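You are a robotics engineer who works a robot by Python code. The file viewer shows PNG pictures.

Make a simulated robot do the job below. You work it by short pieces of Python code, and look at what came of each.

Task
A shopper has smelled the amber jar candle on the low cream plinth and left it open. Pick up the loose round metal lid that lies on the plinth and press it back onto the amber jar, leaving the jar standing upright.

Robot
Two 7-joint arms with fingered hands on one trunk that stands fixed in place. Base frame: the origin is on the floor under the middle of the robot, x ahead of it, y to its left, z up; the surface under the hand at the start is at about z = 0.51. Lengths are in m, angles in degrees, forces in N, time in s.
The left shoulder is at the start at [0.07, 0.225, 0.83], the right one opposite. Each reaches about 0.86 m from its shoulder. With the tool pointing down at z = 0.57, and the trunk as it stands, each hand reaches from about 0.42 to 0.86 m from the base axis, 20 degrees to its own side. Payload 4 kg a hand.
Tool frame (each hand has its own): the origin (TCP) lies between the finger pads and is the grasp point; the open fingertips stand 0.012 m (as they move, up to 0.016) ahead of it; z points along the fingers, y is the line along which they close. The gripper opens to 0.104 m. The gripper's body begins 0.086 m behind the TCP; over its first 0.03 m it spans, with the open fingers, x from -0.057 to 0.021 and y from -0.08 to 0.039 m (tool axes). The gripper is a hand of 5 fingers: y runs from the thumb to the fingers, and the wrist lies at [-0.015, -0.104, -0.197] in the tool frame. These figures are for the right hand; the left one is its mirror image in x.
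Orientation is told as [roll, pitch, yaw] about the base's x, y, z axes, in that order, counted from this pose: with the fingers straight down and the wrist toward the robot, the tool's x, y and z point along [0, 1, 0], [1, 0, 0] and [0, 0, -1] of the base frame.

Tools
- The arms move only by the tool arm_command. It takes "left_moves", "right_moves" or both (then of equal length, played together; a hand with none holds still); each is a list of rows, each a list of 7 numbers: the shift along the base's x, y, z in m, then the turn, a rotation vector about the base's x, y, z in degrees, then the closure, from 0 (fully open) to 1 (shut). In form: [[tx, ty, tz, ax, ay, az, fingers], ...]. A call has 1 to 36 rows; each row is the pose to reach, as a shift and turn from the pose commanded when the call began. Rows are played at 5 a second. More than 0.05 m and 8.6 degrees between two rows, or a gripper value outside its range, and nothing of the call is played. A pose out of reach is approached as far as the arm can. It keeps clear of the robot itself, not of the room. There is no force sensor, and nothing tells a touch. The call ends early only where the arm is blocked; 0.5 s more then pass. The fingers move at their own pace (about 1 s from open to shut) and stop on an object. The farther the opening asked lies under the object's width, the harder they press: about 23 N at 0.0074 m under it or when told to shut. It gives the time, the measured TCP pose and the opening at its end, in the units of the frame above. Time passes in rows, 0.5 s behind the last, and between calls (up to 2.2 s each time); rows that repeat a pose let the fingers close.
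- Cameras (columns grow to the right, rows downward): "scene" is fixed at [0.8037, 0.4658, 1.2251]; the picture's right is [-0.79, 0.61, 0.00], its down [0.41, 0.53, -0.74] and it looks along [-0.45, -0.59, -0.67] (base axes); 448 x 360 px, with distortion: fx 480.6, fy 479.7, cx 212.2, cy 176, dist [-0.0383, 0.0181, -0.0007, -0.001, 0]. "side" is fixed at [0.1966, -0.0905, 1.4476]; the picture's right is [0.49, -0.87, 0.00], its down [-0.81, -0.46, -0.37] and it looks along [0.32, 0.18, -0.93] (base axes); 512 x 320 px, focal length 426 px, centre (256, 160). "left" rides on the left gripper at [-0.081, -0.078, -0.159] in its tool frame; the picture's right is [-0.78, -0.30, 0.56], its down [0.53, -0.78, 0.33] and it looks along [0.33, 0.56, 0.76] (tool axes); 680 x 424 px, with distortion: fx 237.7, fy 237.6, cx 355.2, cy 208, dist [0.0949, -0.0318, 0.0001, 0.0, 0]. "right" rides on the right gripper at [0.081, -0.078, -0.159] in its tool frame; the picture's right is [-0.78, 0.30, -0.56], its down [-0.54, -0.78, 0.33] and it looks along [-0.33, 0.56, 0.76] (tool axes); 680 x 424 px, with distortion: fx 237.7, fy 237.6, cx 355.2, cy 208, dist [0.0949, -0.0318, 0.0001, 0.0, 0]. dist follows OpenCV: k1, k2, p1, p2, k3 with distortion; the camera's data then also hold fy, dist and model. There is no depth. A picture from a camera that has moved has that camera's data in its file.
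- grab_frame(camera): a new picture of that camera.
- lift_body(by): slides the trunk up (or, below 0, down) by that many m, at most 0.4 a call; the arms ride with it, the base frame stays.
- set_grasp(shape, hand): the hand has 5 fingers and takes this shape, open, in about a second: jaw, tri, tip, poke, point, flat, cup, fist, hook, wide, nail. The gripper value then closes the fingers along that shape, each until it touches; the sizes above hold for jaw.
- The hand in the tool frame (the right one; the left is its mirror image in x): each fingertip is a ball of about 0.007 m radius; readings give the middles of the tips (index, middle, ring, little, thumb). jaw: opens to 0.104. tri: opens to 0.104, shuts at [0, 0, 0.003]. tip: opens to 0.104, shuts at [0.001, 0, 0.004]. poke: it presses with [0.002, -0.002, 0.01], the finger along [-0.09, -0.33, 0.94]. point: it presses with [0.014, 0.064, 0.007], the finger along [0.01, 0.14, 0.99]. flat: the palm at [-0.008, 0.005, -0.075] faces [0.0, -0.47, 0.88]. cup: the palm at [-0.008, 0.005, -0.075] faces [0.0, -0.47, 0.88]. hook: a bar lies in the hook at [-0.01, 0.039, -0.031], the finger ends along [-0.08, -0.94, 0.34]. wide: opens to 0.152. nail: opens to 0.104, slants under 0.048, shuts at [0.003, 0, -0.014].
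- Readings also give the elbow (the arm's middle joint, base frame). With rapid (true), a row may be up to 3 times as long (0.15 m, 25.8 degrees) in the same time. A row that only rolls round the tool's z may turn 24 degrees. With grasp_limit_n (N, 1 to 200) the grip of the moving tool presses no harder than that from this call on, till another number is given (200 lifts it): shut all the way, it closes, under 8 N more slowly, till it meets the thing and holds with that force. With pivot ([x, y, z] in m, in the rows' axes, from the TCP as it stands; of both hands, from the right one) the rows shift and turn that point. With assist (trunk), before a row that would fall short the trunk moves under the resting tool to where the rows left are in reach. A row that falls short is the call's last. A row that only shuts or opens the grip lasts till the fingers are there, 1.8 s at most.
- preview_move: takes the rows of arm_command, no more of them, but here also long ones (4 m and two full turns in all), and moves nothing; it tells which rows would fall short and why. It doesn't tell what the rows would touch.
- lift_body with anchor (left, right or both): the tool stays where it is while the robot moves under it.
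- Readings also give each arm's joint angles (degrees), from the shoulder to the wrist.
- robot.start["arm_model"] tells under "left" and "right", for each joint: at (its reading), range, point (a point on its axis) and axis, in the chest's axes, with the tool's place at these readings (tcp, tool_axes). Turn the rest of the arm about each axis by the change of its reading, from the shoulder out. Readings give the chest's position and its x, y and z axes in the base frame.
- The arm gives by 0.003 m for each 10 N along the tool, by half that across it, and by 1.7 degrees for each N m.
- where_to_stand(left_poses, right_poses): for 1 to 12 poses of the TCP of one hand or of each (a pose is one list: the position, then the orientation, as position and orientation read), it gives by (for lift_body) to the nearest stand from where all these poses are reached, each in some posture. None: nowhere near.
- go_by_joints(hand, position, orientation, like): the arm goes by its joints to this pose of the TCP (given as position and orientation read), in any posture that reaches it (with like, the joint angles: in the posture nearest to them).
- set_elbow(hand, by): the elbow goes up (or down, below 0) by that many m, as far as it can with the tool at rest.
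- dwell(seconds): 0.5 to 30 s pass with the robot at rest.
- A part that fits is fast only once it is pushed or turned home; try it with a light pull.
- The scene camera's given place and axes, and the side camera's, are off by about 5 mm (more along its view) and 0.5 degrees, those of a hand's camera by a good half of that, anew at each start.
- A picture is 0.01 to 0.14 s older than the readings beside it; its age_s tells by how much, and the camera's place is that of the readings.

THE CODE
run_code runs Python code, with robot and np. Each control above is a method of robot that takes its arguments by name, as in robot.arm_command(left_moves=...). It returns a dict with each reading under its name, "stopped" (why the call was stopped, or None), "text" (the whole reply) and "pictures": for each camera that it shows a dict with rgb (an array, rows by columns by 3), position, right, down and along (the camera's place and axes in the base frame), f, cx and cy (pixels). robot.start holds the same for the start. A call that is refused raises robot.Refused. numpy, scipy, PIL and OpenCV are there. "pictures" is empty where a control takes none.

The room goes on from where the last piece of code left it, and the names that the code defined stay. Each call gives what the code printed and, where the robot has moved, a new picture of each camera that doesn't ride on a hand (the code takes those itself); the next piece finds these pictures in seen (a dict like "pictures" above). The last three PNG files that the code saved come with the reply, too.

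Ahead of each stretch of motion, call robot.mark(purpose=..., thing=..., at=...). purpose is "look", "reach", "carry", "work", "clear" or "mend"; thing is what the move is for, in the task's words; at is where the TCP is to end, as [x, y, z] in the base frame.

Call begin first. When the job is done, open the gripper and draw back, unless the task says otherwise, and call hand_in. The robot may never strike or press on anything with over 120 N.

Request:
begin()

```text
The code runs in /workdir/runs/start0.
t: 0.0
left_position: [0.5362, 0.2927, 0.8128]
left_orientation: [0.1, 0.0, 0.0]
left_grip_width: 0.1036
left_shape: jaw
left_fingertips: [[-0.0057, 0.0578, 0.0034], [0.0115, 0.0587, 0.0035], [0.0281, 0.0599, 0.0], [0.0436, 0.0567, -0.0184], [0.0005, -0.0586, 0.0023]]
left_joint angles: [76.9, 52.0, -36.9, 107.2, 65.0, -106.4, 37.8]
left_elbow: [0.279, 0.4776, 0.7986]
right_position: [0.5926, -0.2252, 0.7655]
right_orientation: [0.0, 0.0, -0.1]
right_grip_width: 0.1035
right_shape: jaw
right_fingertips: [[0.005, 0.0581, 0.0036], [-0.0108, 0.0594, 0.0044], [-0.0283, 0.0586, -0.0003], [-0.0432, 0.057, -0.0192], [0.0004, -0.0589, 0.0026]]
right_joint angles: [80.9, 44.2, -53.1, 100.9, -120.5, 96.5, -135.6]
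right_elbow: [0.3141, -0.4464, 0.8031]
trunk travel left (down, up): [-0.325, 0.615]
chest position: [0.0005, -0.0006, 0.8298]
chest axes: [[1.0, 0.0, -0.0002], [0.0, 1.0, 0.0], [0.0002, 0.0, 1.0]]
at 0 s; pictures: scene, side
```

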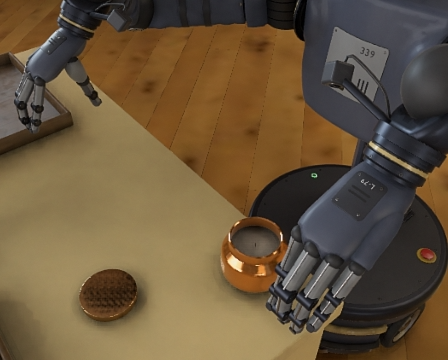

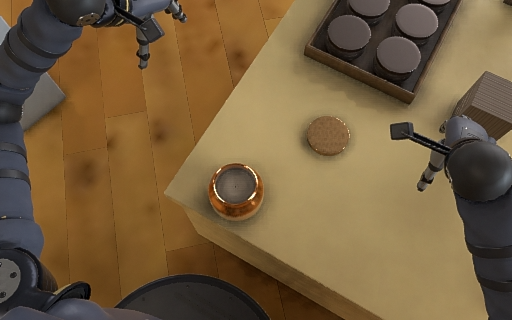

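```python
import cv2, numpy as np
from PIL import Image
print(robot.start.keys())
P={}
for c in ['scene','side','left','right']:
    r=robot.grab_frame(camera=c)
    P[c]=r['pictures'][c]
    print(c,{k:v for k,v in P[c].items() if k!='rgb'})
def save(name,img,s=1,crop=None):
    if crop: img=img[crop[1]:crop[3],crop[0]:crop[2]]
    img=cv2.resize(img,None,fx=s,fy=s,interpolation=cv2.INTER_CUBIC)
    Image.fromarray(img).save(name)
save('a.png',P['scene']['rgb'],3)
save('b.png',P['side']['rgb'],3)
save('c.png',np.vstack([P['left']['rgb'],P['right']['rgb']]),1.5)
print(robot.start['arm_model'])
```

```text
dict_keys(['stopped', 'text', 't', 'left_position', 'left_orientation', 'left_grip_width', 'left_shape', 'left_fingertips', 'left_joint angles', 'left_elbow', 'right_position', 'right_orientation', 'right_grip_width', 'right_shape', 'right_fingertips', 'right_joint angles', 'right_elbow', 'trunk travel left (down, up)', 'chest position', 'chest axes', 'pictures', 'arm_model'])
scene {'position': array([0.8037, 0.4658, 1.2251]), 'right': array([-0.7933,  0.6089,  0.    ]), 'down': array([ 0.4078,  0.5312, -0.7427]), 'along': array([-0.4522, -0.5891, -0.6697]), 'f': 480.6, 'cx': 212.2, 'cy': 176.0, 'fy': 479.7, 'dist': array([-0.0383,  0.0181, -0.0007, -0.001 ,  0.    ]), 'model': 'radial', 'age_s': 0.04}
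side {'position': array([ 0.1966, -0.0905,  1.4476]), 'right': array([ 0.494 , -0.8694,  0.    ]), 'down': array([-0.8094, -0.4599, -0.3652]), 'along': array([ 0.3175,  0.1804, -0.9309]), 'f': 425.5, 'cx': 256.0, 'cy': 160.0, 'age_s': 0.038}
left {'position': array([0.457 , 0.2129, 0.9714]), 'right': array([-0.2953, -0.7768, -0.5563]), 'down': array([-0.778 ,  0.5334, -0.3318]), 'along': array([ 0.5545,  0.3348, -0.7619]), 'f': 237.7, 'cx': 355.2, 'cy': 208.0, 'fy': 237.6, 'dist': array([ 0.0949, -0.0318,  0.0001,  0.    ,  0.    ]), 'model': 'radial', 'age_s': 0.039}
right {'position': array([ 0.5137, -0.1449,  0.9243]), 'right': array([ 0.2958, -0.7764,  0.5564]), 'down': array([-0.777 , -0.5344, -0.3327]), 'along': array([ 0.5558, -0.3339, -0.7614]), 'f': 237.7, 'cx': 355.2, 'cy': 208.0, 'fy': 237.6, 'dist': array([ 0.0949, -0.0318,  0.0001,  0.    ,  0.    ]), 'model': 'radial', 'age_s': 0.035}
{'left': {'at': [76.94, 52.02, -36.93, 107.25, 64.97, -106.43, 37.77], 'range': [[-66.0, 170.0], [-23.0, 147.0], [-147.0, 147.0], [2.0, 144.0], [-164.0, 164.0], [-115.0, 115.0], [-172.0, 172.0]], 'point': [[0.0699, 0.155, 0.0001], [0.0699, 0.225, 0.0001], [0.1292, 0.303, -0.0137], [0.2805, 0.4777, -0.0323], [0.339, 0.4324, 0.0367], [0.4307, 0.3087, 0.1807], [0.4638, 0.3086, 0.1368]], 'axis': [[0.0, -1.0, 0.0], [0.2258, 0.0, 0.9742], [-0.5994, -0.7883, 0.1389], [0.4782, -0.4919, -0.7276], [-0.4353, 0.5868, -0.6828], [-0.4888, -0.7909, -0.3681], [-0.602, 0.0005, 0.7985]], 'slides': [False, False, False, False, False, False, False], 'tcp': [0.5352, 0.2935, -0.0165], 'tool_axes': [[-0.0003, 1.0, -0.0008], [1.0, 0.0003, 0.0002], [0.0002, -0.0008, -1.0]]}, 'right': {'at': [80.87, 44.22, -53.06, 100.95, -120.5, 96.46, -135.64], 'range': [[-66.0, 170.0], [-23.0, 147.0], [-147.0, 147.0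], [2.0, 144.0], [-164.0, 164.0], [-115.0, 115.0], [-172.0, 172.0]], 'point': [[0.0699, -0.155, 0.0001], [0.0699, -0.225, 0.0001], [0.1399, -0.2941, -0.0112], [0.3163, -0.4437, -0.0273], [0.3822, -0.3863, 0.0237], [0.4875, -0.2398, 0.1328], [0.5206, -0.2398, 0.0889]], 'axis': [[0.0, -1.0, 0.0], [-0.1585, 0.0, -0.9874], [0.7077, -0.6973, -0.1136], [-0.2872, -0.4308, 0.8555], [0.4994, 0.6948, 0.5175], [-0.5585, 0.7148, -0.4208], [0.6019, 0.0002, -0.7986]], 'slides': [False, False, False, False, False, False, False], 'tcp': [0.5919, -0.2248, -0.0644], 'tool_axes': [[-0.0003, 1.0, 0.0], [1.0, 0.0003, 0.0001], [0.0001, 0.0, -1.0]]}}
at 0 s; pictures: a.png, b.png, c.png
```

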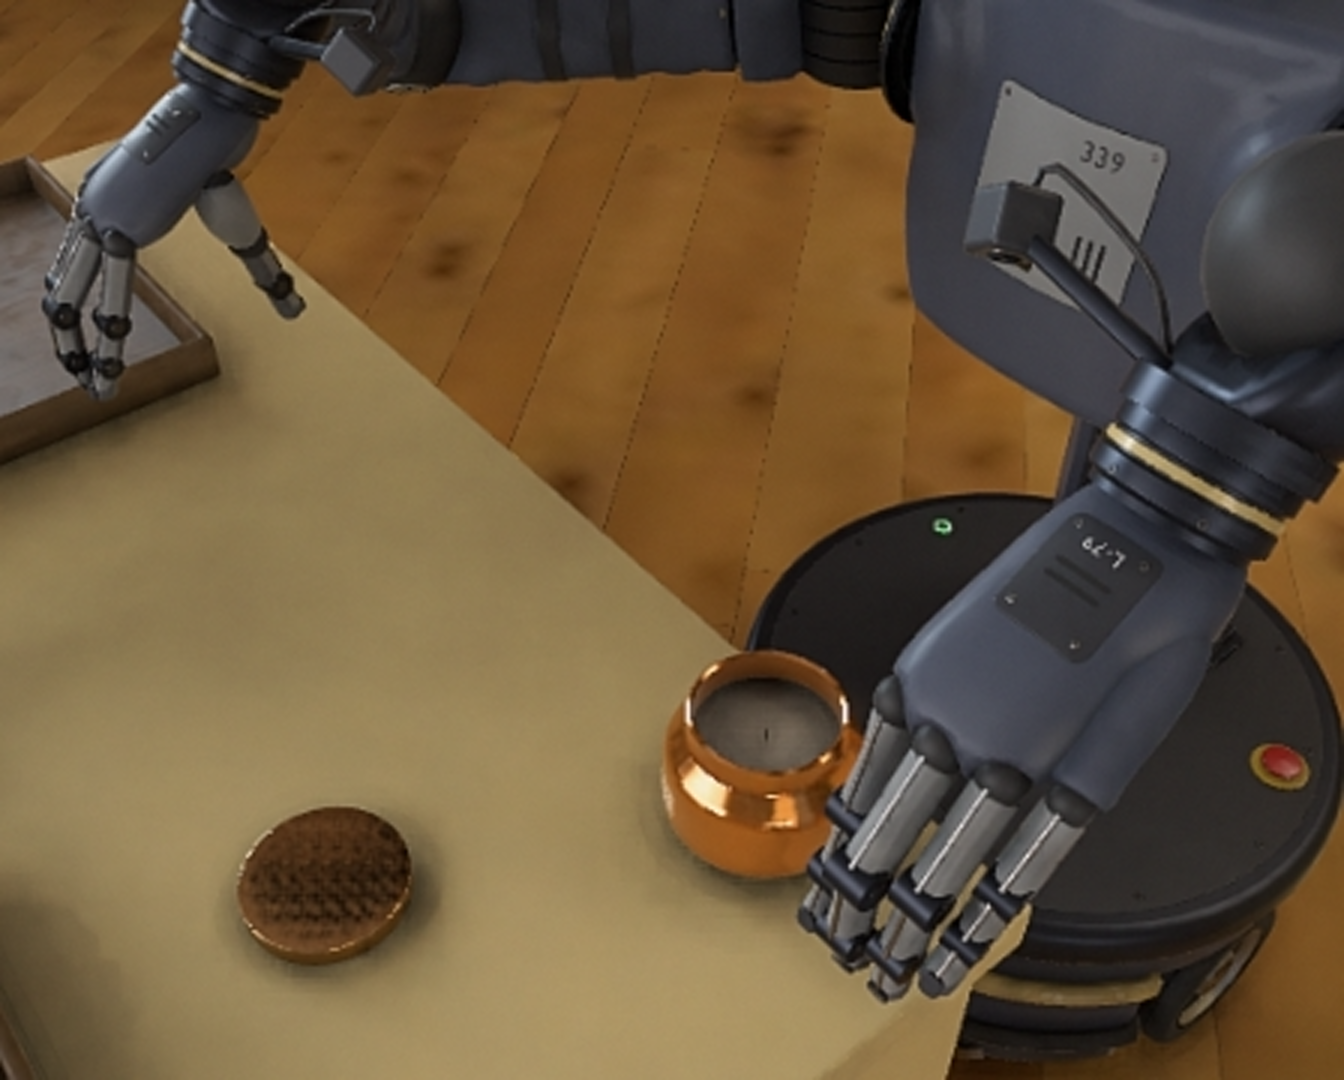

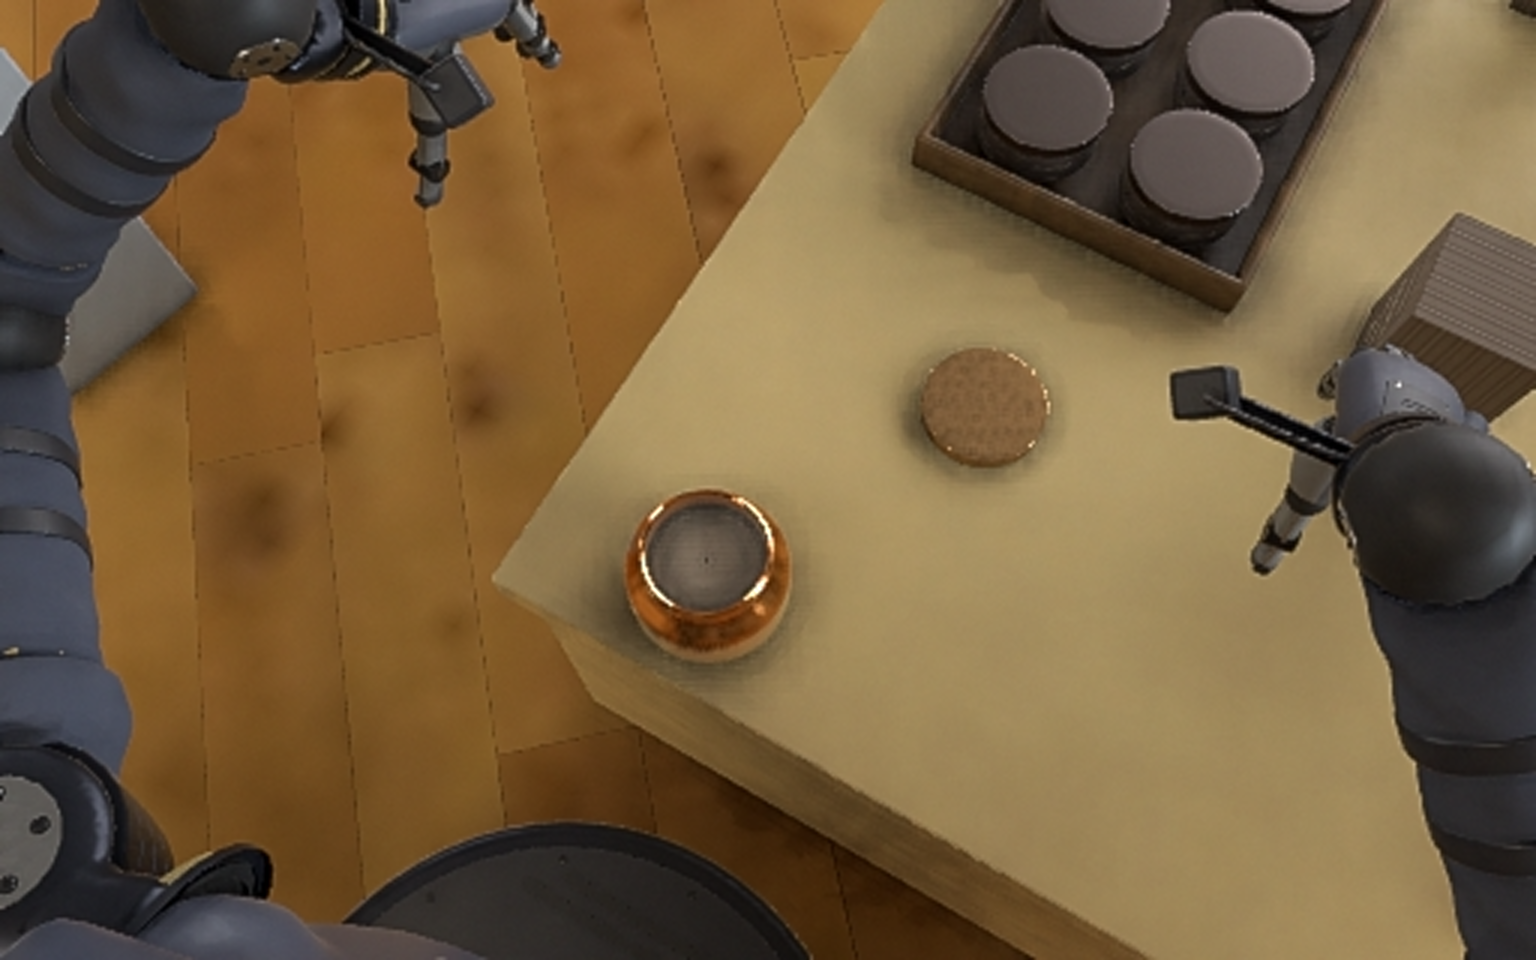

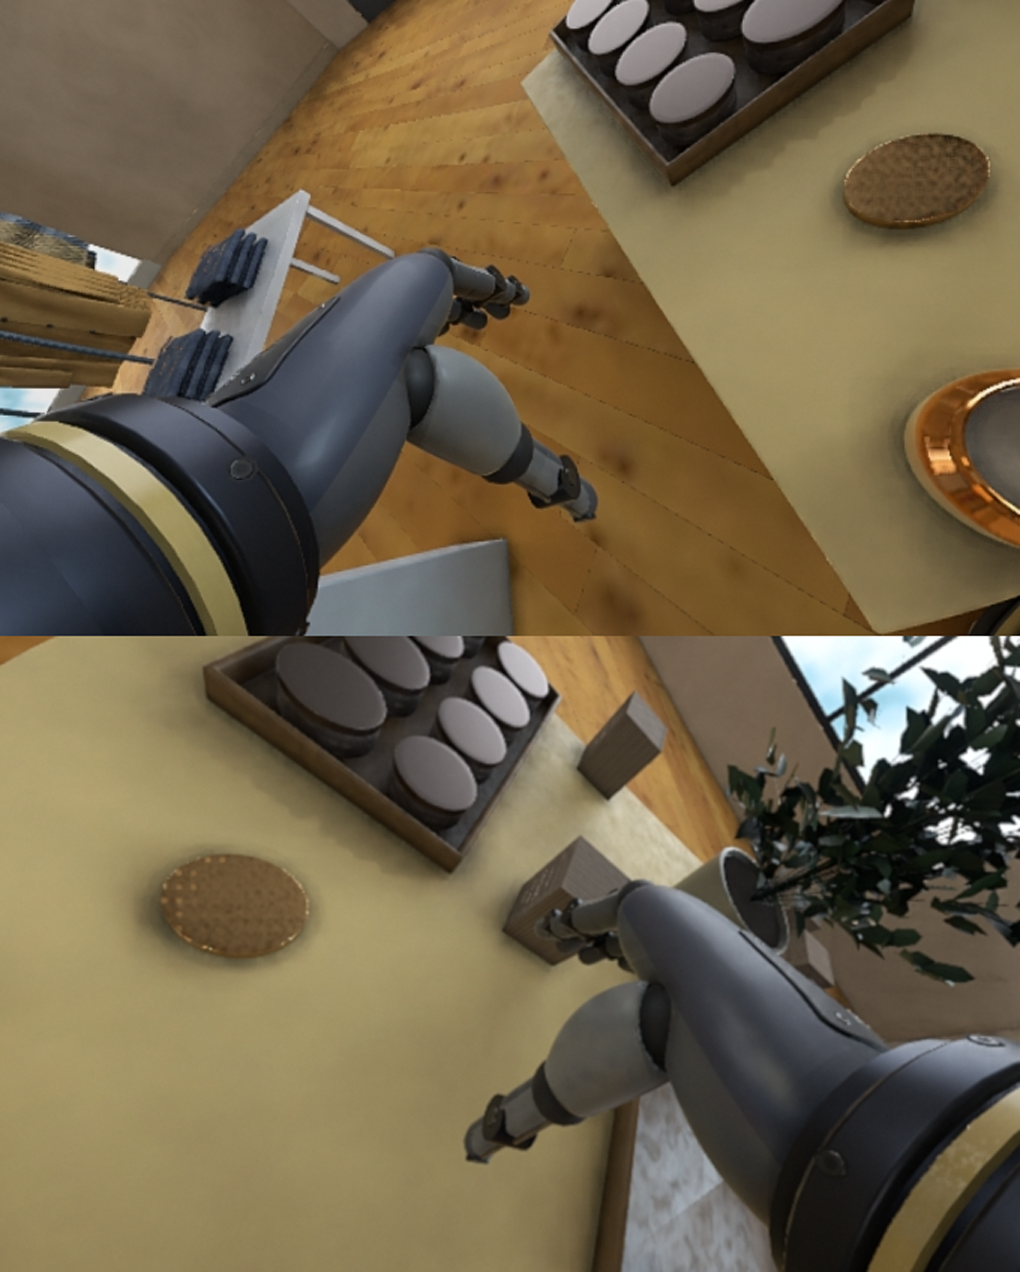

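```python
def K(p): return np.array([[p['f'],0,p['cx']],[0,p.get('fy',p['f']),p['cy']],[0,0,1.]])
def Rm(p): return np.array([p['right'],p['down'],p['along']])
def proj(p,X):
    X=np.atleast_2d(X).astype(float)
    Xc=(X-p['position'])@Rm(p).T
    uv,_=cv2.projectPoints(Xc,np.zeros(3),np.zeros(3),K(p),np.array(p.get('dist',np.zeros(5)),float))
    return uv[:,0]
def ray(p,uv):
    uv=np.atleast_2d(np.array(uv,float))
    n=cv2.undistortPointsIter(uv[:,None],K(p),np.array(p.get('dist',np.zeros(5)),float),None,None,(3,100,1e-9))[:,0]
    d=np.c_[n,np.ones(len(n))]@Rm(p)
    return d/np.linalg.norm(d,axis=1)[:,None]
def onz(p,uv,z):
    d=ray(p,uv); return p['position']+d*((z-p['position'][2])/d[:,2])[:,None]
def tri(obs):
    A=np.zeros((3,3));b=np.zeros(3)
    for p,uv in obs:
        d=ray(p,uv)[0];M=np.eye(3)-np.outer(d,d);A+=M;b+=M@p['position']
    X=np.linalg.solve(A,b)
    return X,[np.round(proj(p,X)[0]-uv,1) for p,uv in obs]
def s3(x,y,s=3): return ((x+.5)/s-.5,(y+.5)/s-.5)
print('lid',tri([(P['scene'],s3(324,879)),(P['side'],s3(986,405)),(P['left'],s3(917,178,1.5)),(P['right'],s3(235,904-636,1.5))]))
print('rim',tri([(P['scene'],s3(768,712)),(P['side'],s3(708,552))]))
print('wick',tri([(P['scene'],s3(766,735)),(P['side'],s3(707,560))]))
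print('corner',tri([(P['scene'],s3(1030,912)),(P['side'],s3(493,578)),(P['left'],s3(880,634,1.5))]))
print('tray corner',tri([(P['side'],s3(1229,312)),(P['right'],s3(454,871-636,1.5))]))
def crop(p,c,h,s):
    x,y=int(c[0]),int(c[1]); im=cv2.copyMakeBorder(p['rgb'],200,200,200,200,cv2.BORDER_CONSTANT)
    return cv2.resize(im[y-h+200:y+h+200,x-h+200:x+h+200],None,fx=s,fy=s,interpolation=cv2.INTER_CUBIC)
Image.fromarray(np.hstack([crop(P['scene'],(256,254),45,8),crop(P['side'],(236,190),45,8)])).save('a.png')
Image.fromarray(np.hstack([crop(P['scene'],(108,295),45,8),crop(P['side'],(328,135),45,8)])).save('b.png')
Image.fromarray(np.hstack([crop(P['left'],(611,120),60,6),crop(P['right'],(156,180),60,6)])).save('c.png')
```

```text
lid (array([ 0.65565478, -0.02613412,  0.51994118]), [array([-0.7, -0.2]), array([-1.1, -0.7]), array([ 0.4, -0.1]), array([1.2, 1.4])])
rim (array([0.41804859, 0.08455157, 0.60053643]), [array([-0.1,  0. ]), array([-0.1,  0. ])])
wick (array([0.41806852, 0.08563458, 0.581172  ]), [array([0.2, 0.1]), array([ 0.2, -0. ])])
corner (array([0.3440089 , 0.23589285, 0.50979415]), [array([-0.4,  0.8]), array([ 0.3, -0.6]), array([2.3, 2.7])])
tray corner (array([ 0.77879269, -0.16222466,  0.59604913]), [array([1. , 0.2]), array([-1.3, -0.5])])
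at 0 s; pictures: a.png, b.png, c.png
```

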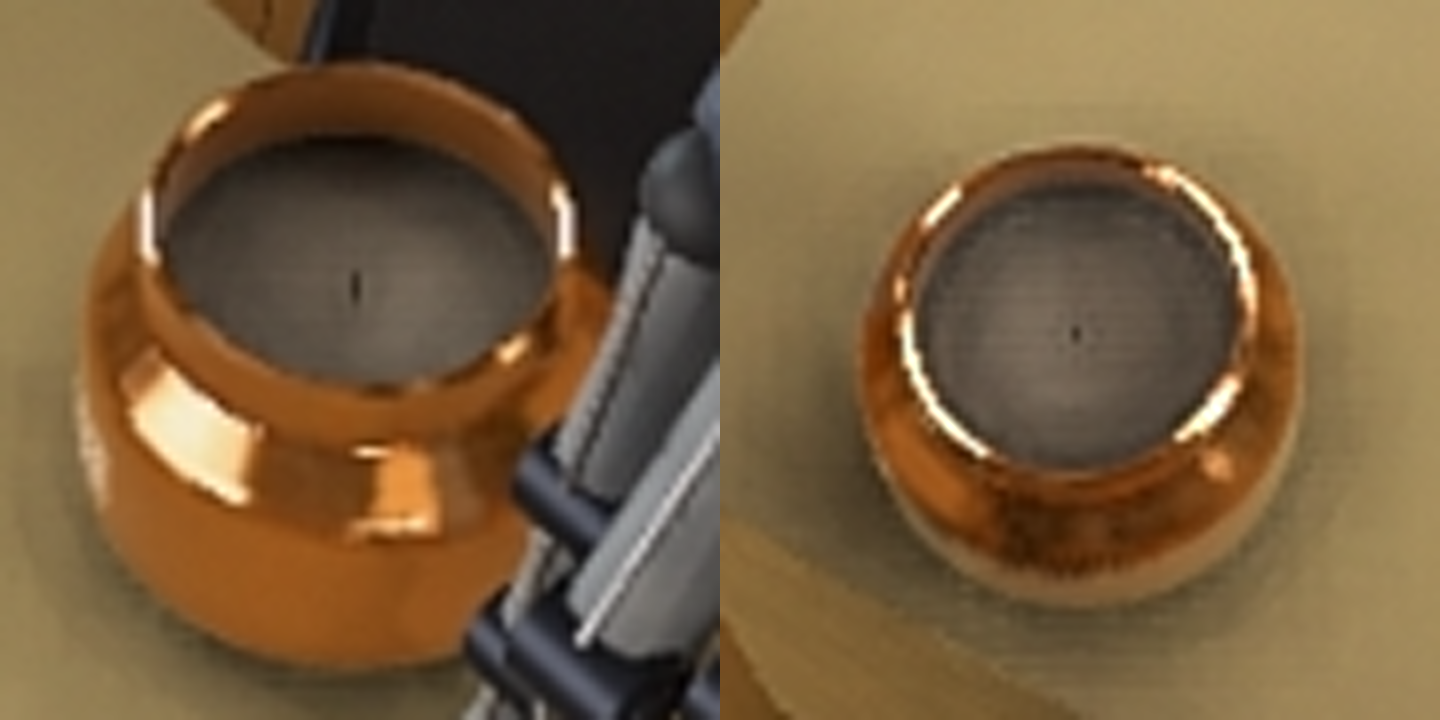

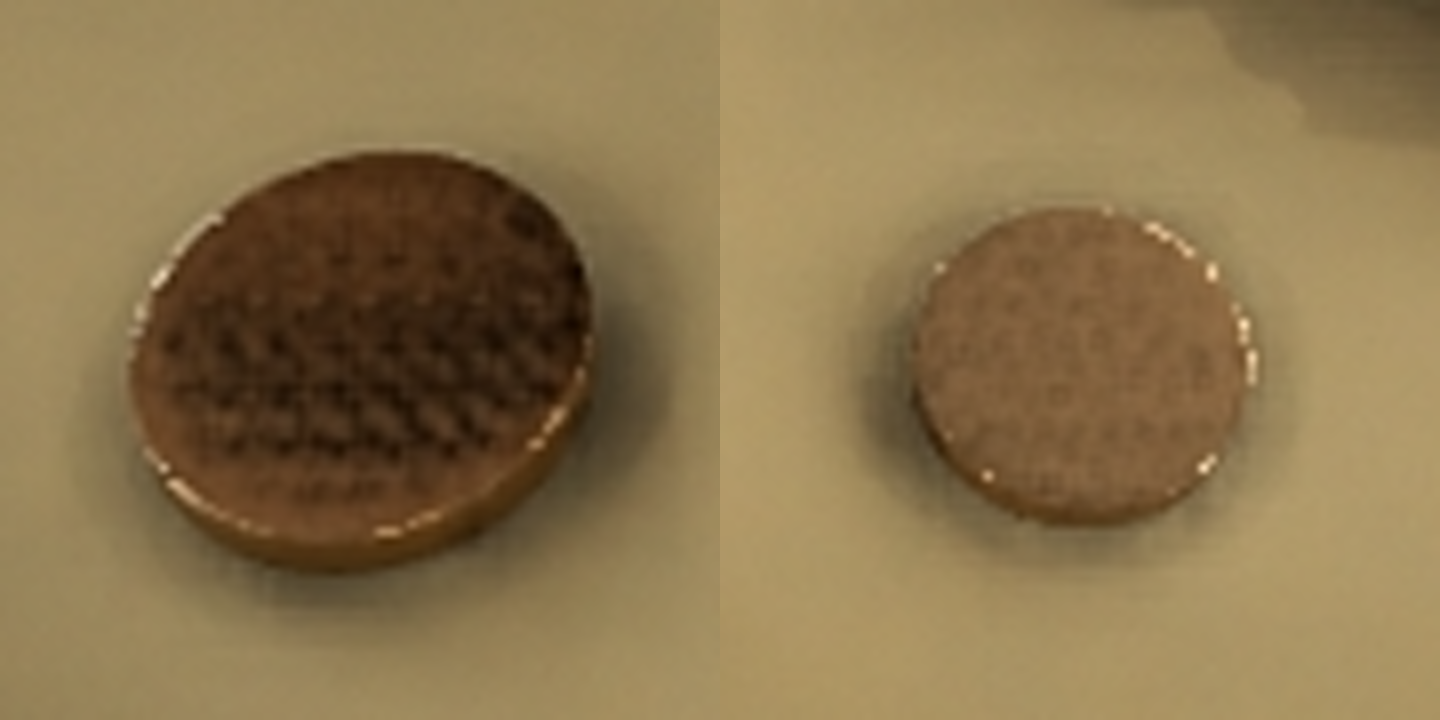

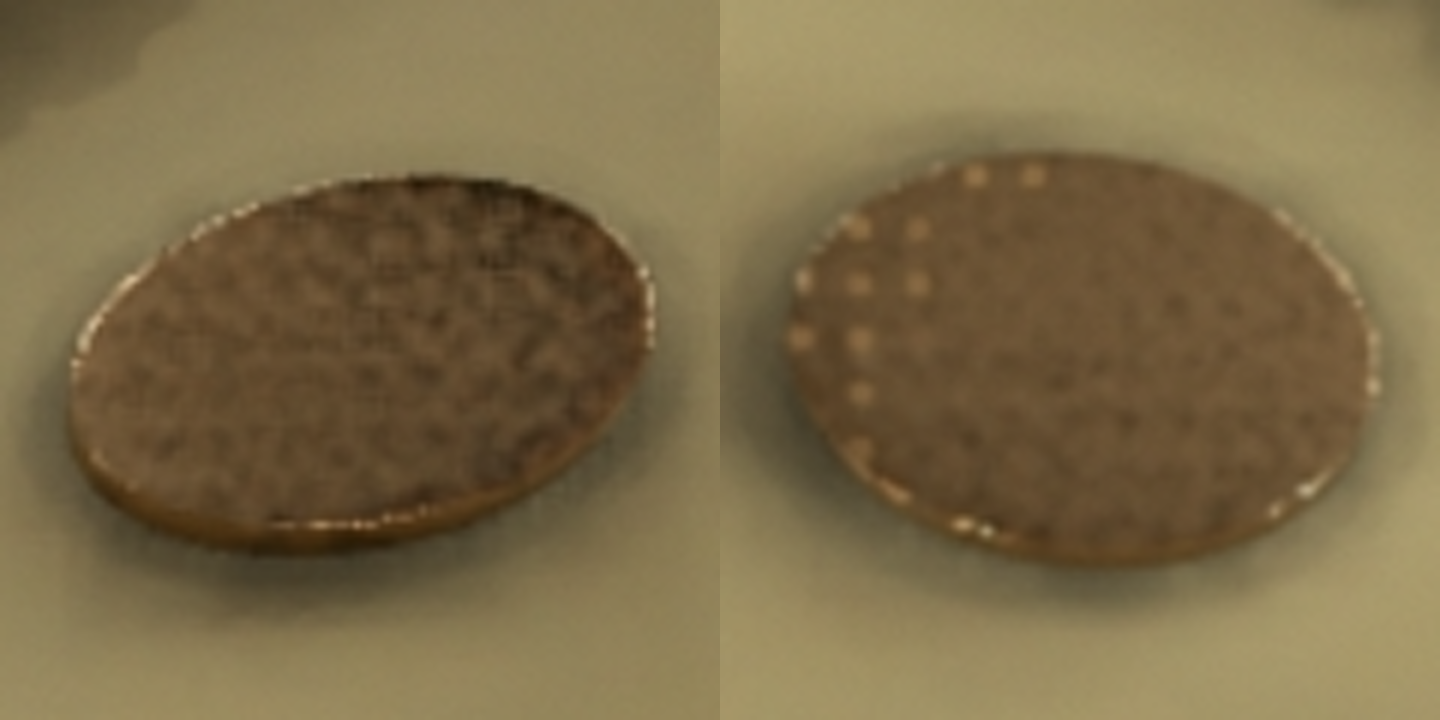

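```python
from scipy.optimize import least_squares
def uncrop(pts,c,h,s,xoff=0):
    pts=np.array(pts,float); pts[:,0]-=xoff
    return (pts+.5)/s-.5+np.array([int(c[0])-h,int(c[1])-h])
lidpts={
'scene':uncrop([(130,370),(140,310),(165,265),(215,215),(300,168),(400,151),(480,168),(550,215),(585,275),(592,335),(575,395),(545,440),(480,492),(390,533),(300,537),(230,521),(180,490),(150,455)],(108,295),45,8),
'side':uncrop([(914,360),(938,270),(995,220),(1070,206),(1110,210),(1160,229),(1213,270),(1246,325),(1253,370),(1240,420),(1207,468),(1150,503),(1080,512),(1030,503),(987,477),(945,435)],(328,135),45,8,720),
'left':uncrop([(72,385),(88,330),(130,280),(200,230),(300,188),(420,174),(520,187),(600,222),(645,270),(654,320),(630,390),(560,460),(430,512),(330,526),(230,520),(140,490),(90,450)],(611,120),60,6),
'right':uncrop([(788,330),(802,275),(848,218),(935,167),(1050,151),(1170,165),(1285,213),(1345,275),(1376,350),(1372,400),(1345,455),(1305,492),(1200,542),(1100,552),(975,528),(895,492),(820,410)],(156,180),60,6,720)}
rimpts={'scene':uncrop([(141,230),(150,185),(200,115),(280,72),(360,61),(440,75),(510,115),(562,180),(576,235),(560,300),(515,358),(440,391),(370,396),(290,380),(210,335),(160,280)],(256,254),45,8),
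'side':uncrop([(895,310),(905,255),(940,198),(1000,158),(1075,145),(1160,164),(1220,215),(1252,275),(1256,330),(1235,400),(1180,452),(1080,481),(990,463),(930,410),(903,360)],(236,190),45,8,720)}
def fitc(p,pts,z):
    X=onz(p,pts,z)[:,:2]
    r=least_squares(lambda q:np.linalg.norm(X-q[:2],axis=1)-q[2],[*X.mean(0),.05])
    return np.round(r.x,4),round(r.fun.std(),5)
for z in [.515,.52,.525,.53]:
    print(z,[(c,fitc(P[c],v,z)) for c,v in lidpts.items()])
for z in [.595,.6,.605]:
    print(z,[(c,fitc(P[c],v,z)) for c,v in rimpts.items()])
def circ(c,r,n=90):
    t=np.linspace(0,2*np.pi,n); return np.array(c)+r*np.c_[np.cos(t),np.sin(t),0*t]
def over(p,curves,c,h,s):
    im=crop(p,c,h,s).copy()
    cols=[(0,255,0),(0,255,255),(255,0,255),(255,255,0),(255,0,0),(0,0,255)]
    for i,X in enumerate(curves):
        uv=(proj(p,X)-np.array([int(c[0])-h,int(c[1])-h])+.5)*s-.5
        for u in uv:
            if np.all(np.abs(u)<1e4): cv2.circle(im,(int(round(u[0])),int(round(u[1]))),1 if len(uv)>10 else 3,cols[i%6],-1)
    return im
# lower edge of the lid
low={'scene':uncrop([(200,535),(260,563),(330,573),(400,565),(470,535),(540,475)],(108,295),45,8),
'left':uncrop([(110,495),(180,535),(300,555),(400,545),(480,518)],(611,120),60,6)}
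for c in low:
    q,_=fitc(P[c],lidpts[c],.522)
    for z in [.504,.507,.51,.513]:
        print(c,z,np.round(np.linalg.norm(onz(P[c],low[c],z)[:,:2]-q[:2],axis=1)-q[2],4))
```

```text
0.515 [('scene', (array([ 0.653 , -0.03  ,  0.0501]), np.float64(0.00031))), ('side', (array([ 0.6588, -0.0272,  0.0508]), np.float64(0.00046))), ('left', (array([ 0.6619, -0.027 ,  0.0502]), np.float64(0.0004))), ('right', (array([ 0.6634, -0.0247,  0.0515]), np.float64(0.0005)))]
0.52 [('scene', (array([ 0.654 , -0.0265,  0.0497]), np.float64(0.00031))), ('side', (array([ 0.6563, -0.0276,  0.0505]), np.float64(0.00046))), ('left', (array([ 0.6597, -0.0244,  0.0496]), np.float64(0.0004))), ('right', (array([ 0.6616, -0.0262,  0.0508]), np.float64(0.0005)))]
0.525 [('scene', (array([ 0.6551, -0.023 ,  0.0494]), np.float64(0.00031))), ('side', (array([ 0.6539, -0.0279,  0.0503]), np.float64(0.00046))), ('left', (array([ 0.6574, -0.0218,  0.0491]), np.float64(0.00039))), ('right', (array([ 0.6597, -0.0277,  0.0502]), np.float64(0.00049)))]
0.53 [('scene', (array([ 0.6562, -0.0195,  0.049 ]), np.float64(0.00031))), ('side', (array([ 0.6514, -0.0283,  0.05  ]), np.float64(0.00045))), ('left', (array([ 0.6552, -0.0192,  0.0485]), np.float64(0.00039))), ('right', (array([ 0.6579, -0.0291,  0.0496]), np.float64(0.00048)))]
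0.595 [('scene', (array([0.4133, 0.0803, 0.0467]), np.float64(0.00069))), ('side', (array([0.4197, 0.0871, 0.0473]), np.float64(0.00073)))]
0.6 [('scene', (array([0.4164, 0.0833, 0.0464]), np.float64(0.00068))), ('side', (array([0.4184, 0.086 , 0.047 ]), np.float64(0.00072)))]
0.605 [('scene', (array([0.4195, 0.0864, 0.046 ]), np.float64(0.00068))), ('side', (array([0.4171, 0.085 , 0.0467]), np.float64(0.00072)))]
scene 0.504 [-0.0009 -0.0023 -0.0031 -0.0034 -0.0039 -0.0042]
scene 0.507 [-0.0001 -0.0009 -0.0013 -0.0014 -0.0021 -0.0027]
scene 0.51 [ 0.0009  0.0006  0.0005  0.0005 -0.0002 -0.0012]
scene 0.513 [0.0019 0.0021 0.0023 0.0025 0.0017 0.0004]
left 0.504 [-0.003  -0.0033 -0.0026 -0.002  -0.002 ]
left 0.507 [-0.0019 -0.0017 -0.0009 -0.0005 -0.0009]
left 0.51 [-0.0008 -0.0002  0.0008  0.001   0.0003]
left 0.513 [0.0004 0.0014 0.0024 0.0025 0.0015]
at 0 s; pictures: none, as the robot has not moved
```

```python
from scipy.spatial.transform import Rotation as Rot
print('tray', onz(P['side'],[s3(1229,312),s3(912,163)],.51))
print('block', onz(P['right'],[s3(502,930-636,1.5),s3(553,965-636,1.5)],.51), tri([(P['side'],s3(1461,212)),(P['right'],s3(581,837-636,1.5))]))
rp=np.array(robot.start['right_position']); lp=np.array(robot.start['left_position'])
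for hand,p0,yaws in [('right',rp,[0,20,35,50,65,80]),('left',lp,[0,-30,-60])]:
  for yaw in yaws:
    W=[[.657,-.026,.60],[.657,-.026,.522],[.657,-.026,.6],[.5,.05,.65],[.418,.085,.65],[.418,.085,.59]]
    rows=[[*(np.array(w)-p0),0,0,yaw,0] for w in W]
    r=robot.preview_move(**{hand+'_moves':rows})
    print(hand,yaw,r['text'])
```

```text
tray [[ 0.83686977 -0.16700132  0.51      ]
 [ 0.83788547  0.13005195  0.51      ]]
block [[ 0.81147786 -0.26980484  0.51      ]
 [ 0.81132272 -0.36841622  0.51      ]] (array([ 0.89808678, -0.27033739,  0.65521325]), [array([-0.1, -0.1]), array([0. , 0.1])])
right 0 every row is in reach
right fingertips at the last pose, as now bent (base frame): [[0.475, 0.091, 0.587], [0.476, 0.074, 0.586], [0.476, 0.057, 0.59], [0.474, 0.042, 0.609], [0.358, 0.085, 0.588]]
right 20 every row is in reach
right fingertips at the last pose, as now bent (base frame): [[0.47, 0.111, 0.587], [0.477, 0.095, 0.586], [0.482, 0.079, 0.59], [0.486, 0.065, 0.609], [0.362, 0.065, 0.588]]
right 35 every row is in reach
right fingertips at the last pose, as now bent (base frame): [[0.462, 0.124, 0.587], [0.472, 0.11, 0.586], [0.482, 0.096, 0.59], [0.489, 0.083, 0.609], [0.369, 0.052, 0.588]]
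right 50 right hand would fall short: row 1, 2, 3 (row 1: joint 7 at its end (1 is at the shoulder); short by 0.028 m and 5.0 degrees; another posture of the arm reaches the last pose; with assist the robot looks for a place from which the rows are in reach)
right fingertips at the last pose, as now bent (base frame): [[0.45, 0.134, 0.587], [0.464, 0.124, 0.586], [0.477, 0.113, 0.59], [0.487, 0.101, 0.609], [0.38, 0.04, 0.588]]
right 65 right hand would fall short: row 1, 2, 3, 4 (row 1: joint 7 at its end (1 is at the shoulder); short by 0.087 m and 21.0 degrees; another posture of the arm reaches the last pose; with assist the robot looks for a place from which the rows are in reach)
right fingertips at the last pose, as now bent (base frame): [[0.437, 0.141, 0.587], [0.452, 0.134, 0.586], [0.468, 0.127, 0.59], [0.48, 0.119, 0.609], [0.393, 0.032, 0.588]]
right 80 right hand would fall short: row 1, 2, 3, 4, 5 (row 1: joint 7 at its end (1 is at the shoulder); short by 0.128 m and 38.0 degrees; another posture of the arm reaches the last pose; with assist the robot looks for a place from which the rows are in reach)
right fingertips at the last pose, as now bent (base frame): [[0.422, 0.144, 0.587], [0.439, 0.142, 0.586], [0.455, 0.139, 0.59], [0.47, 0.134, 0.609], [0.407, 0.027, 0.588]]
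left 0 every row is in reach
left fingertips at the last pose, as now bent (base frame): [[0.475, 0.08, 0.588], [0.476, 0.097, 0.586], [0.477, 0.114, 0.59], [0.474, 0.129, 0.609], [0.358, 0.086, 0.588]]
left -30 every row is in reach
left fingertips at the last pose, as now bent (base frame): [[0.464, 0.052, 0.588], [0.474, 0.066, 0.586], [0.483, 0.08, 0.59], [0.488, 0.095, 0.609], [0.366, 0.115, 0.588]]
left -60 every row is in reach
left fingertips at the last pose, as now bent (base frame): [[0.441, 0.033, 0.588], [0.456, 0.04, 0.586], [0.471, 0.048, 0.59], [0.483, 0.058, 0.609], [0.388, 0.137, 0.588]]
at 0 s; pictures: scene, side
```

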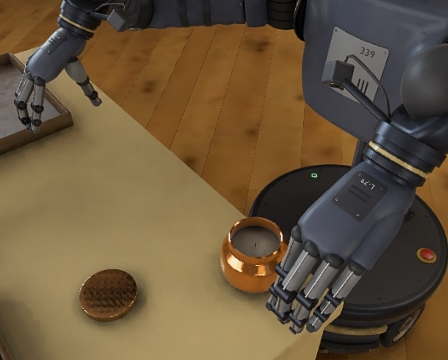

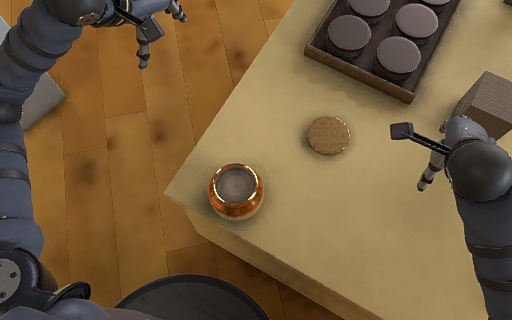

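```python
R0=np.array([[0,1,0],[1,0,0],[0,0,-1.]]).T
def toolR(o): return Rot.from_euler('xyz',o,degrees=True).as_matrix()@R0
cmd={'p':np.array([0.5926,-0.2252,0.7655]),'R':Rot.from_euler('xyz',[0,0,0],degrees=True),'g':0.}
def show(r):
    for k in ['t','stopped','right_position','right_orientation','right_grip_width','right_fingertips','right_joint angles','right_elbow','chest position']: print(k,r.get(k))
def play(ps,Rs,gs,**kw):
    rows=[[*(np.array(p)-cmd['p']),*np.degrees((R*cmd['R'].inv()).as_rotvec()),float(g)] for p,R,g in zip(ps,Rs,gs)]
    rows=[[float(x) for x in row] for row in rows]
    r=robot.arm_command(right_moves=rows,**kw)
    cmd.update(p=np.array(ps[-1],float),R=Rs[-1],g=gs[-1])
    show(r); return r
def go(p,o=None,g=None,n=5,via=None,ease=True,**kw):
    p=np.array(p,float); R1=cmd['R'] if o is None else Rot.from_euler('xyz',o,degrees=True); g=cmd['g'] if g is None else g
    s=np.arange(1,n+1)/n
    if ease: s=.5*s+.5*(3*s**2-2*s**3)
    rv=(R1*cmd['R'].inv()).as_rotvec()
    if via is None: ps=[cmd['p']+(p-cmd['p'])*t for t in s]
    else: ps=[(1-t)**2*cmd['p']+2*t*(1-t)*np.array(via)+t*t*p for t in s]
    return play(ps,[Rot.from_rotvec(rv*t)*cmd['R'] for t in s],[cmd['g']+(g-cmd['g'])*t for t in s],**kw)
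def grab(c):
    r=robot.grab_frame(camera=c); p=r['pictures'][c]; p['tcp']=np.array(r['right_position']); p['ori']=np.array(r['right_orientation']); p['tips']=np.array(r['right_fingertips']); return p
robot.mark(purpose='reach',thing='round metal lid',at=[0.657,-0.024,0.522])
r=robot.set_grasp(shape='wide',hand='right'); show(r)
r=go([0.657,-0.024,0.575],[0,0,25],0.16,n=9,via=[0.65,-0.05,0.72])
A={c:grab(c) for c in ['right','left','scene','side']}
save('a.png',A['right']['rgb'],2); save('b.png',A['left']['rgb'],2)
```

```text
t 0.9
stopped None
right_position [0.5926, -0.2252, 0.7655]
right_orientation [0.0, 0.0, -0.1]
right_grip_width 0.1497
right_fingertips [[0.0059, 0.0824, -0.0128], [-0.0108, 0.0801, -0.0103], [-0.0283, 0.0793, -0.0134], [-0.0443, 0.0733, -0.0332], [0.0025, -0.0828, -0.0139]]
right_joint angles [80.9, 44.2, -53.1, 100.9, -120.5, 96.5, -135.6]
right_elbow [0.3141, -0.4464, 0.8031]
chest position [0.0005, -0.0006, 0.8298]
t 3.2
stopped None
right_position [0.6562, -0.0219, 0.5743]
right_orientation [0.1, 0.2, 24.9]
right_grip_width 0.1286
right_fingertips [[0.0066, 0.0671, -0.0026], [-0.0109, 0.07, -0.0036], [-0.027, 0.071, -0.0062], [-0.0434, 0.068, -0.0267], [-0.0003, -0.0673, -0.0042]]
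right_joint angles [69.1, 18.9, -67.6, 78.0, -130.6, 67.7, -149.5]
right_elbow [0.3706, -0.3166, 0.7241]
chest position [0.0011, -0.0012, 0.8324]
Traceback (most recent call last):
  File "code5", line 26, in <module>
    A={c:grab(c) for c in ['right','left','scene','side']}
         ~~~~^^^
  File "code5", line 22, in grab
    r=robot.grab_frame(camera=c); p=r['pictures'][c]; p['tcp']=np.array(r['right_position']); p['ori']=np.array(r['right_orientation']); p['tips']=np.array(r['right_fingertips']); return p
                                                                        ~^^^^^^^^^^^^^^^^^^
KeyError: 'right_position'
at 3 s; pictures: scene, side
```

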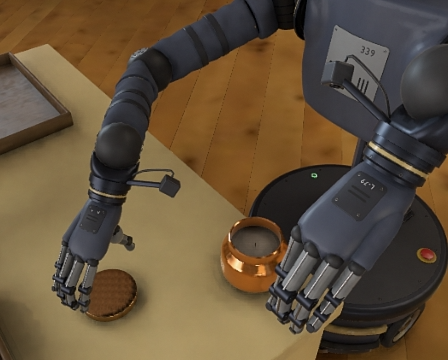

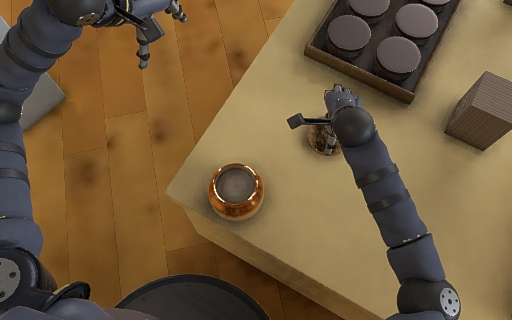

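```python
last=r
rr=robot.grab_frame(camera='right'); print(rr.keys(), rr['text'])
def grab(c):
    p=robot.grab_frame(camera=c)['pictures'][c]; p['tcp']=np.array(last['right_position']); p['ori']=np.array(last['right_orientation']); p['tips']=np.array(last['right_fingertips']); return p
A={c:grab(c) for c in ['right','left','scene','side']}
p=A['right']; print(p['position'],(p['position']-p['tcp'])@toolR(p['ori']))
def tipsW(p): return p['tcp']+p['tips']@toolR(p['ori']).T
save('a.png',A['right']['rgb'],2)
c=proj(p,[.657,-.026,.521])[0]; print(c)
Image.fromarray(over(p,[circ([.657,-.026,.521],.0498),tipsW(p)],c,100,6)).save('b.png')
p=A['left'];c2=proj(p,[.657,-.026,.55])[0];p2=A['scene'];c3=proj(p2,[.657,-.026,.55])[0]
Image.fromarray(np.hstack([over(p,[circ([.657,-.026,.521],.0498),tipsW(p)],c2,70,5),over(p2,[circ([.657,-.026,.521],.0498),tipsW(p2)],c3,70,5)])).save('c.png')
```

```text
dict_keys(['stopped', 'text', 'taken', 'pictures']) taken
[0.5507 0.0177 0.7339] [ 0.08061617 -0.07957675 -0.15918274]
[325.6425954 263.6961076]
at 3 s; pictures: a.png, b.png, c.png
```

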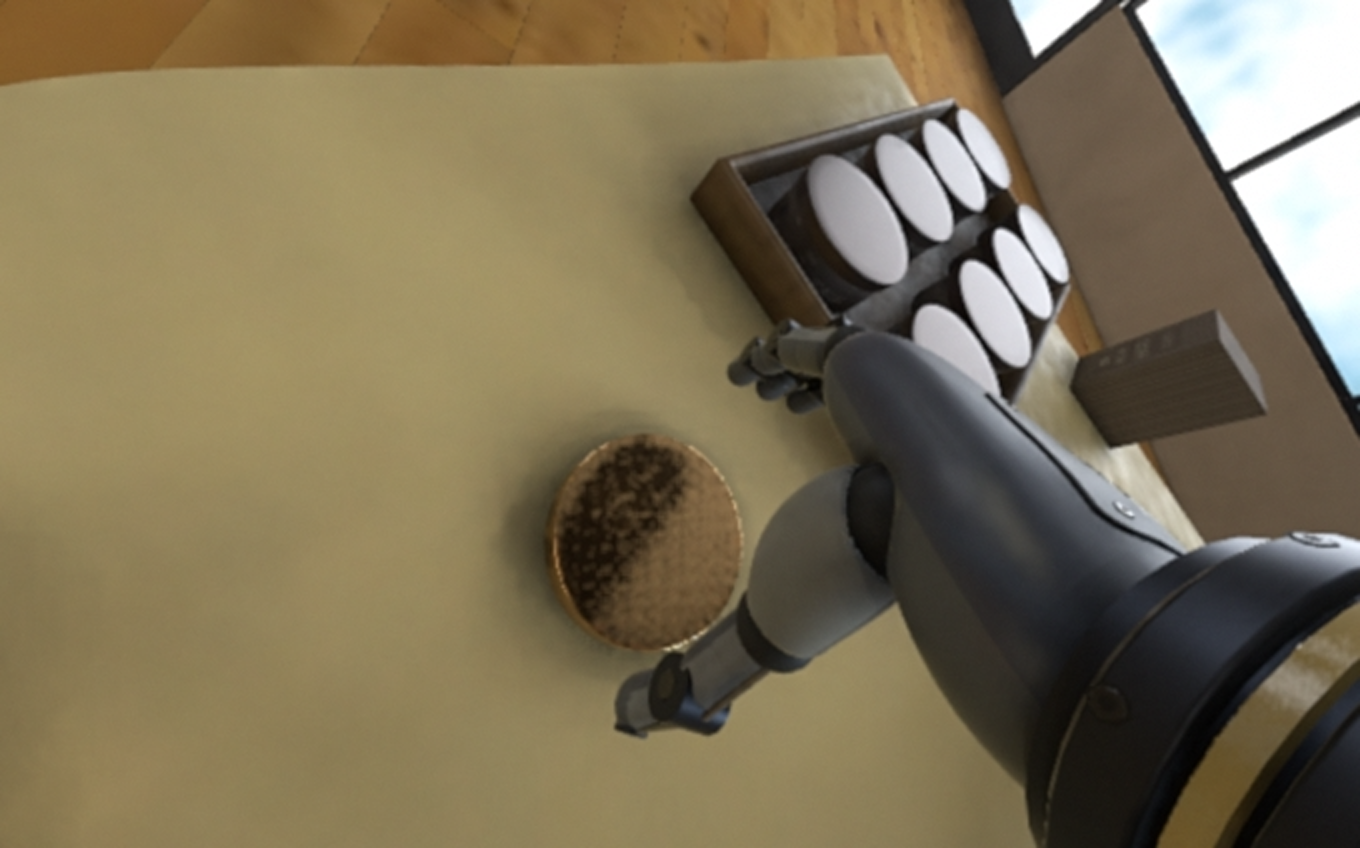

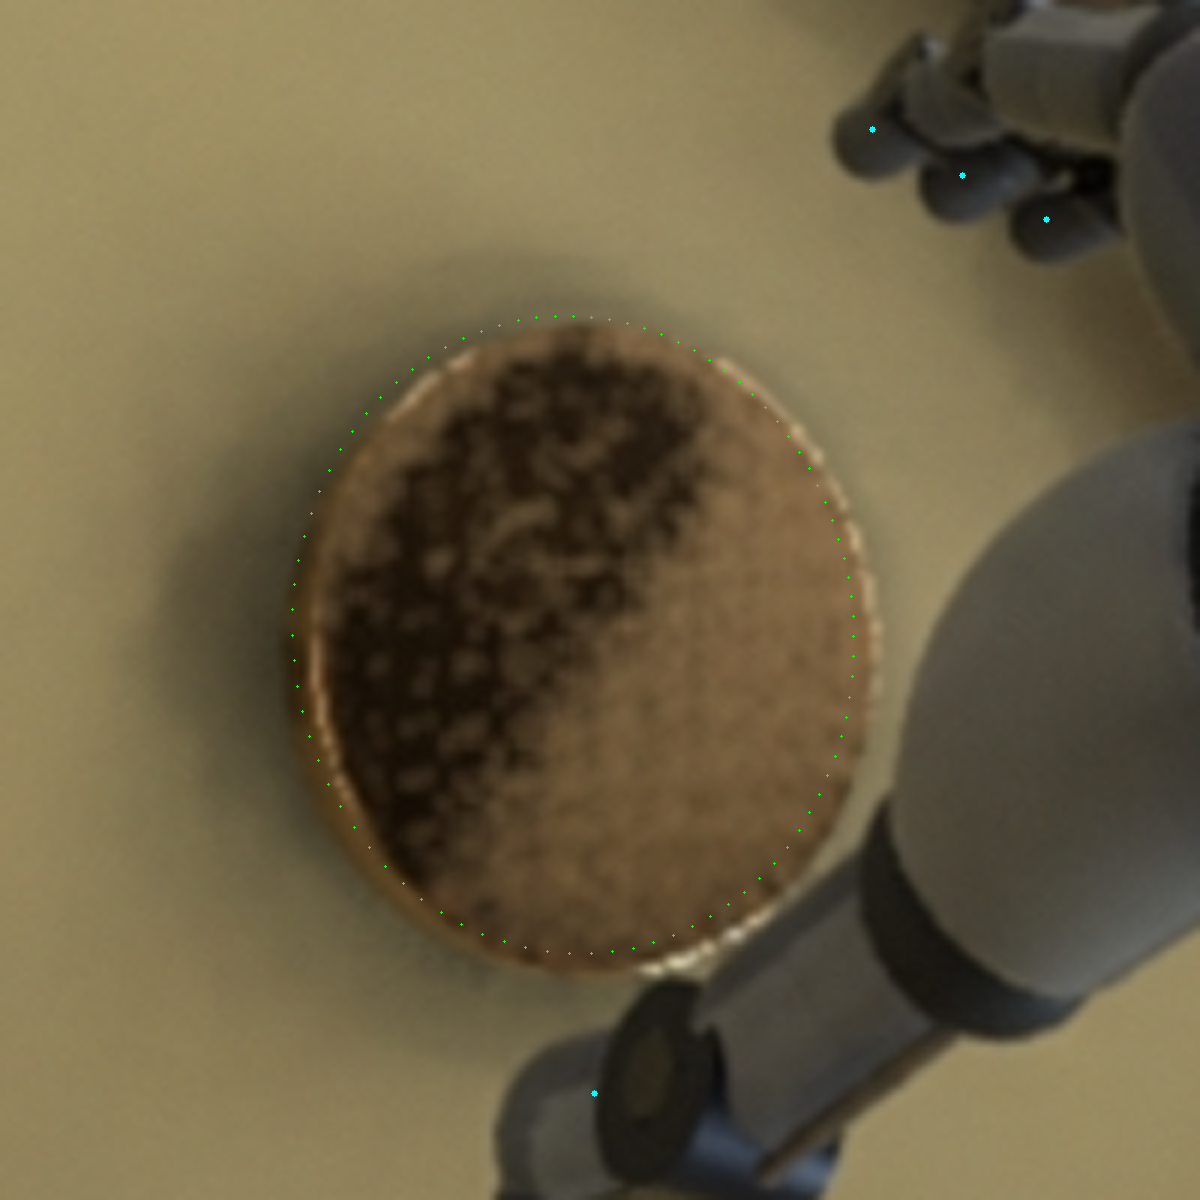

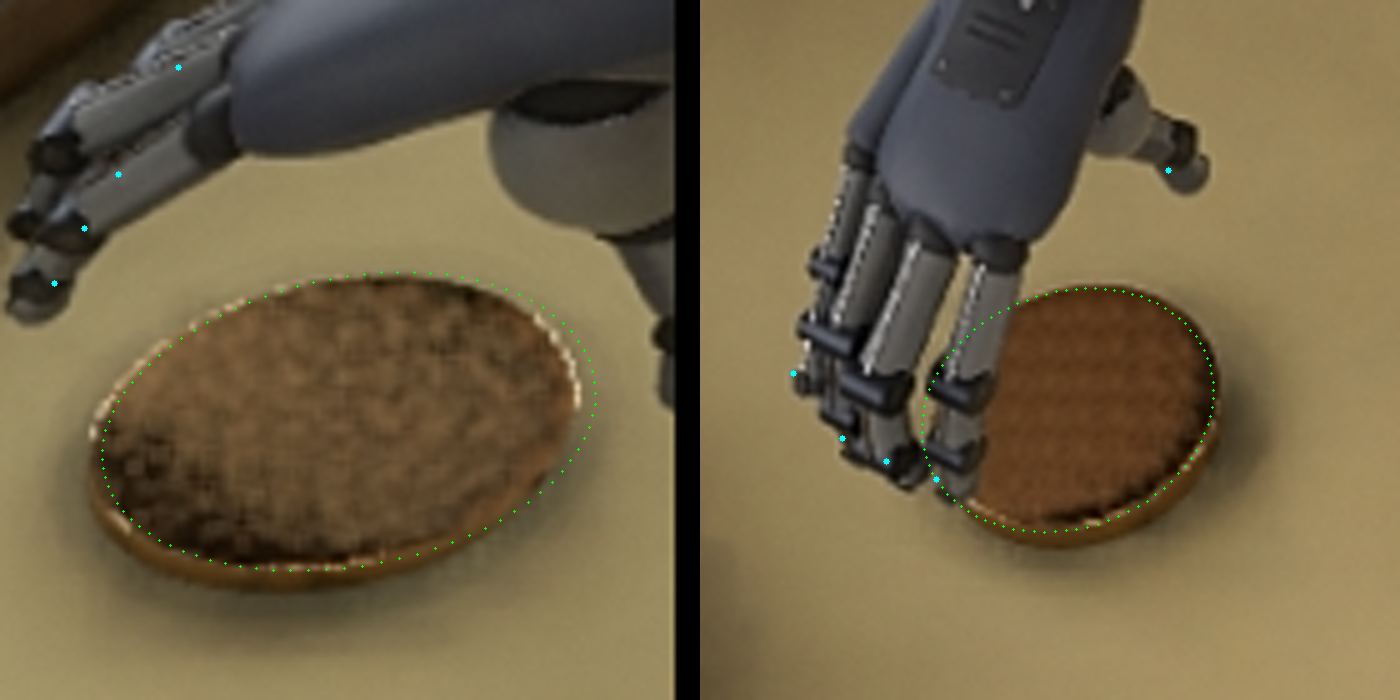

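```python
# camera offset in tool frame from the resting start
Rt0=toolR(robot.start['right_orientation']); off=(P['right']['position']-np.array(robot.start['right_position']))@Rt0; Rc_t=Rm(P['right'])@Rt0
print(off,Rc_t)
def tcp_from_cam(p):
    Rt=Rm(p).T@Rc_t
    U,_,V=np.linalg.svd(Rt);Rt=U@V
    return p['position']-Rt@off,Rt
t,Rt=tcp_from_cam(A['right']); print(t,Rot.from_matrix(Rt@R0.T).as_euler('xyz',degrees=True))
def tile(items,h=20,s=9,ncol=4):
    ims=[]
    for p,c in items:
        im=crop(p,c,h,s).copy()
        for k in range(0,2*h,5):
            cv2.line(im,(int((k+.5)*s),0),(int((k+.5)*s),6),(255,255,255),1);cv2.line(im,(0,int((k+.5)*s)),(6,int((k+.5)*s)),(255,255,255),1)
        ims.append(im)
    while len(ims)%ncol: ims.append(ims[0]*0)
    return np.vstack([np.hstack(ims[i:i+ncol]) for i in range(0,len(ims),ncol)])
def bright(im,g=.7): return (255*(im/255.)**g).astype(np.uint8)
it=[(P['side'],(305,53)),(P['left'],(448,120)),(P['right'],(138,35)),(A['right'],(348,97)),
    (P['side'],(410,102)),(P['right'],(303,153)),(P['left'],(607,10)),(A['left'],(607,10)),
    (P['side'],(165,192)),(P['scene'],(342,304)),(P['left'],(587,415)),(A['right'],(385,192))]
Image.fromarray(bright(tile(it))).save('a.png')
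```

```text
[ 0.08016217 -0.07904003 -0.1588    ] [[-0.77588255  0.29715462 -0.5564    ]
 [-0.53575531 -0.77606611  0.3327    ]
 [-0.33292944  0.55638192  0.7614    ]]
[ 0.65519034 -0.021996    0.57453647] [ 0.11548751  0.29311965 24.78395501]
at 3 s; pictures: a.png
```

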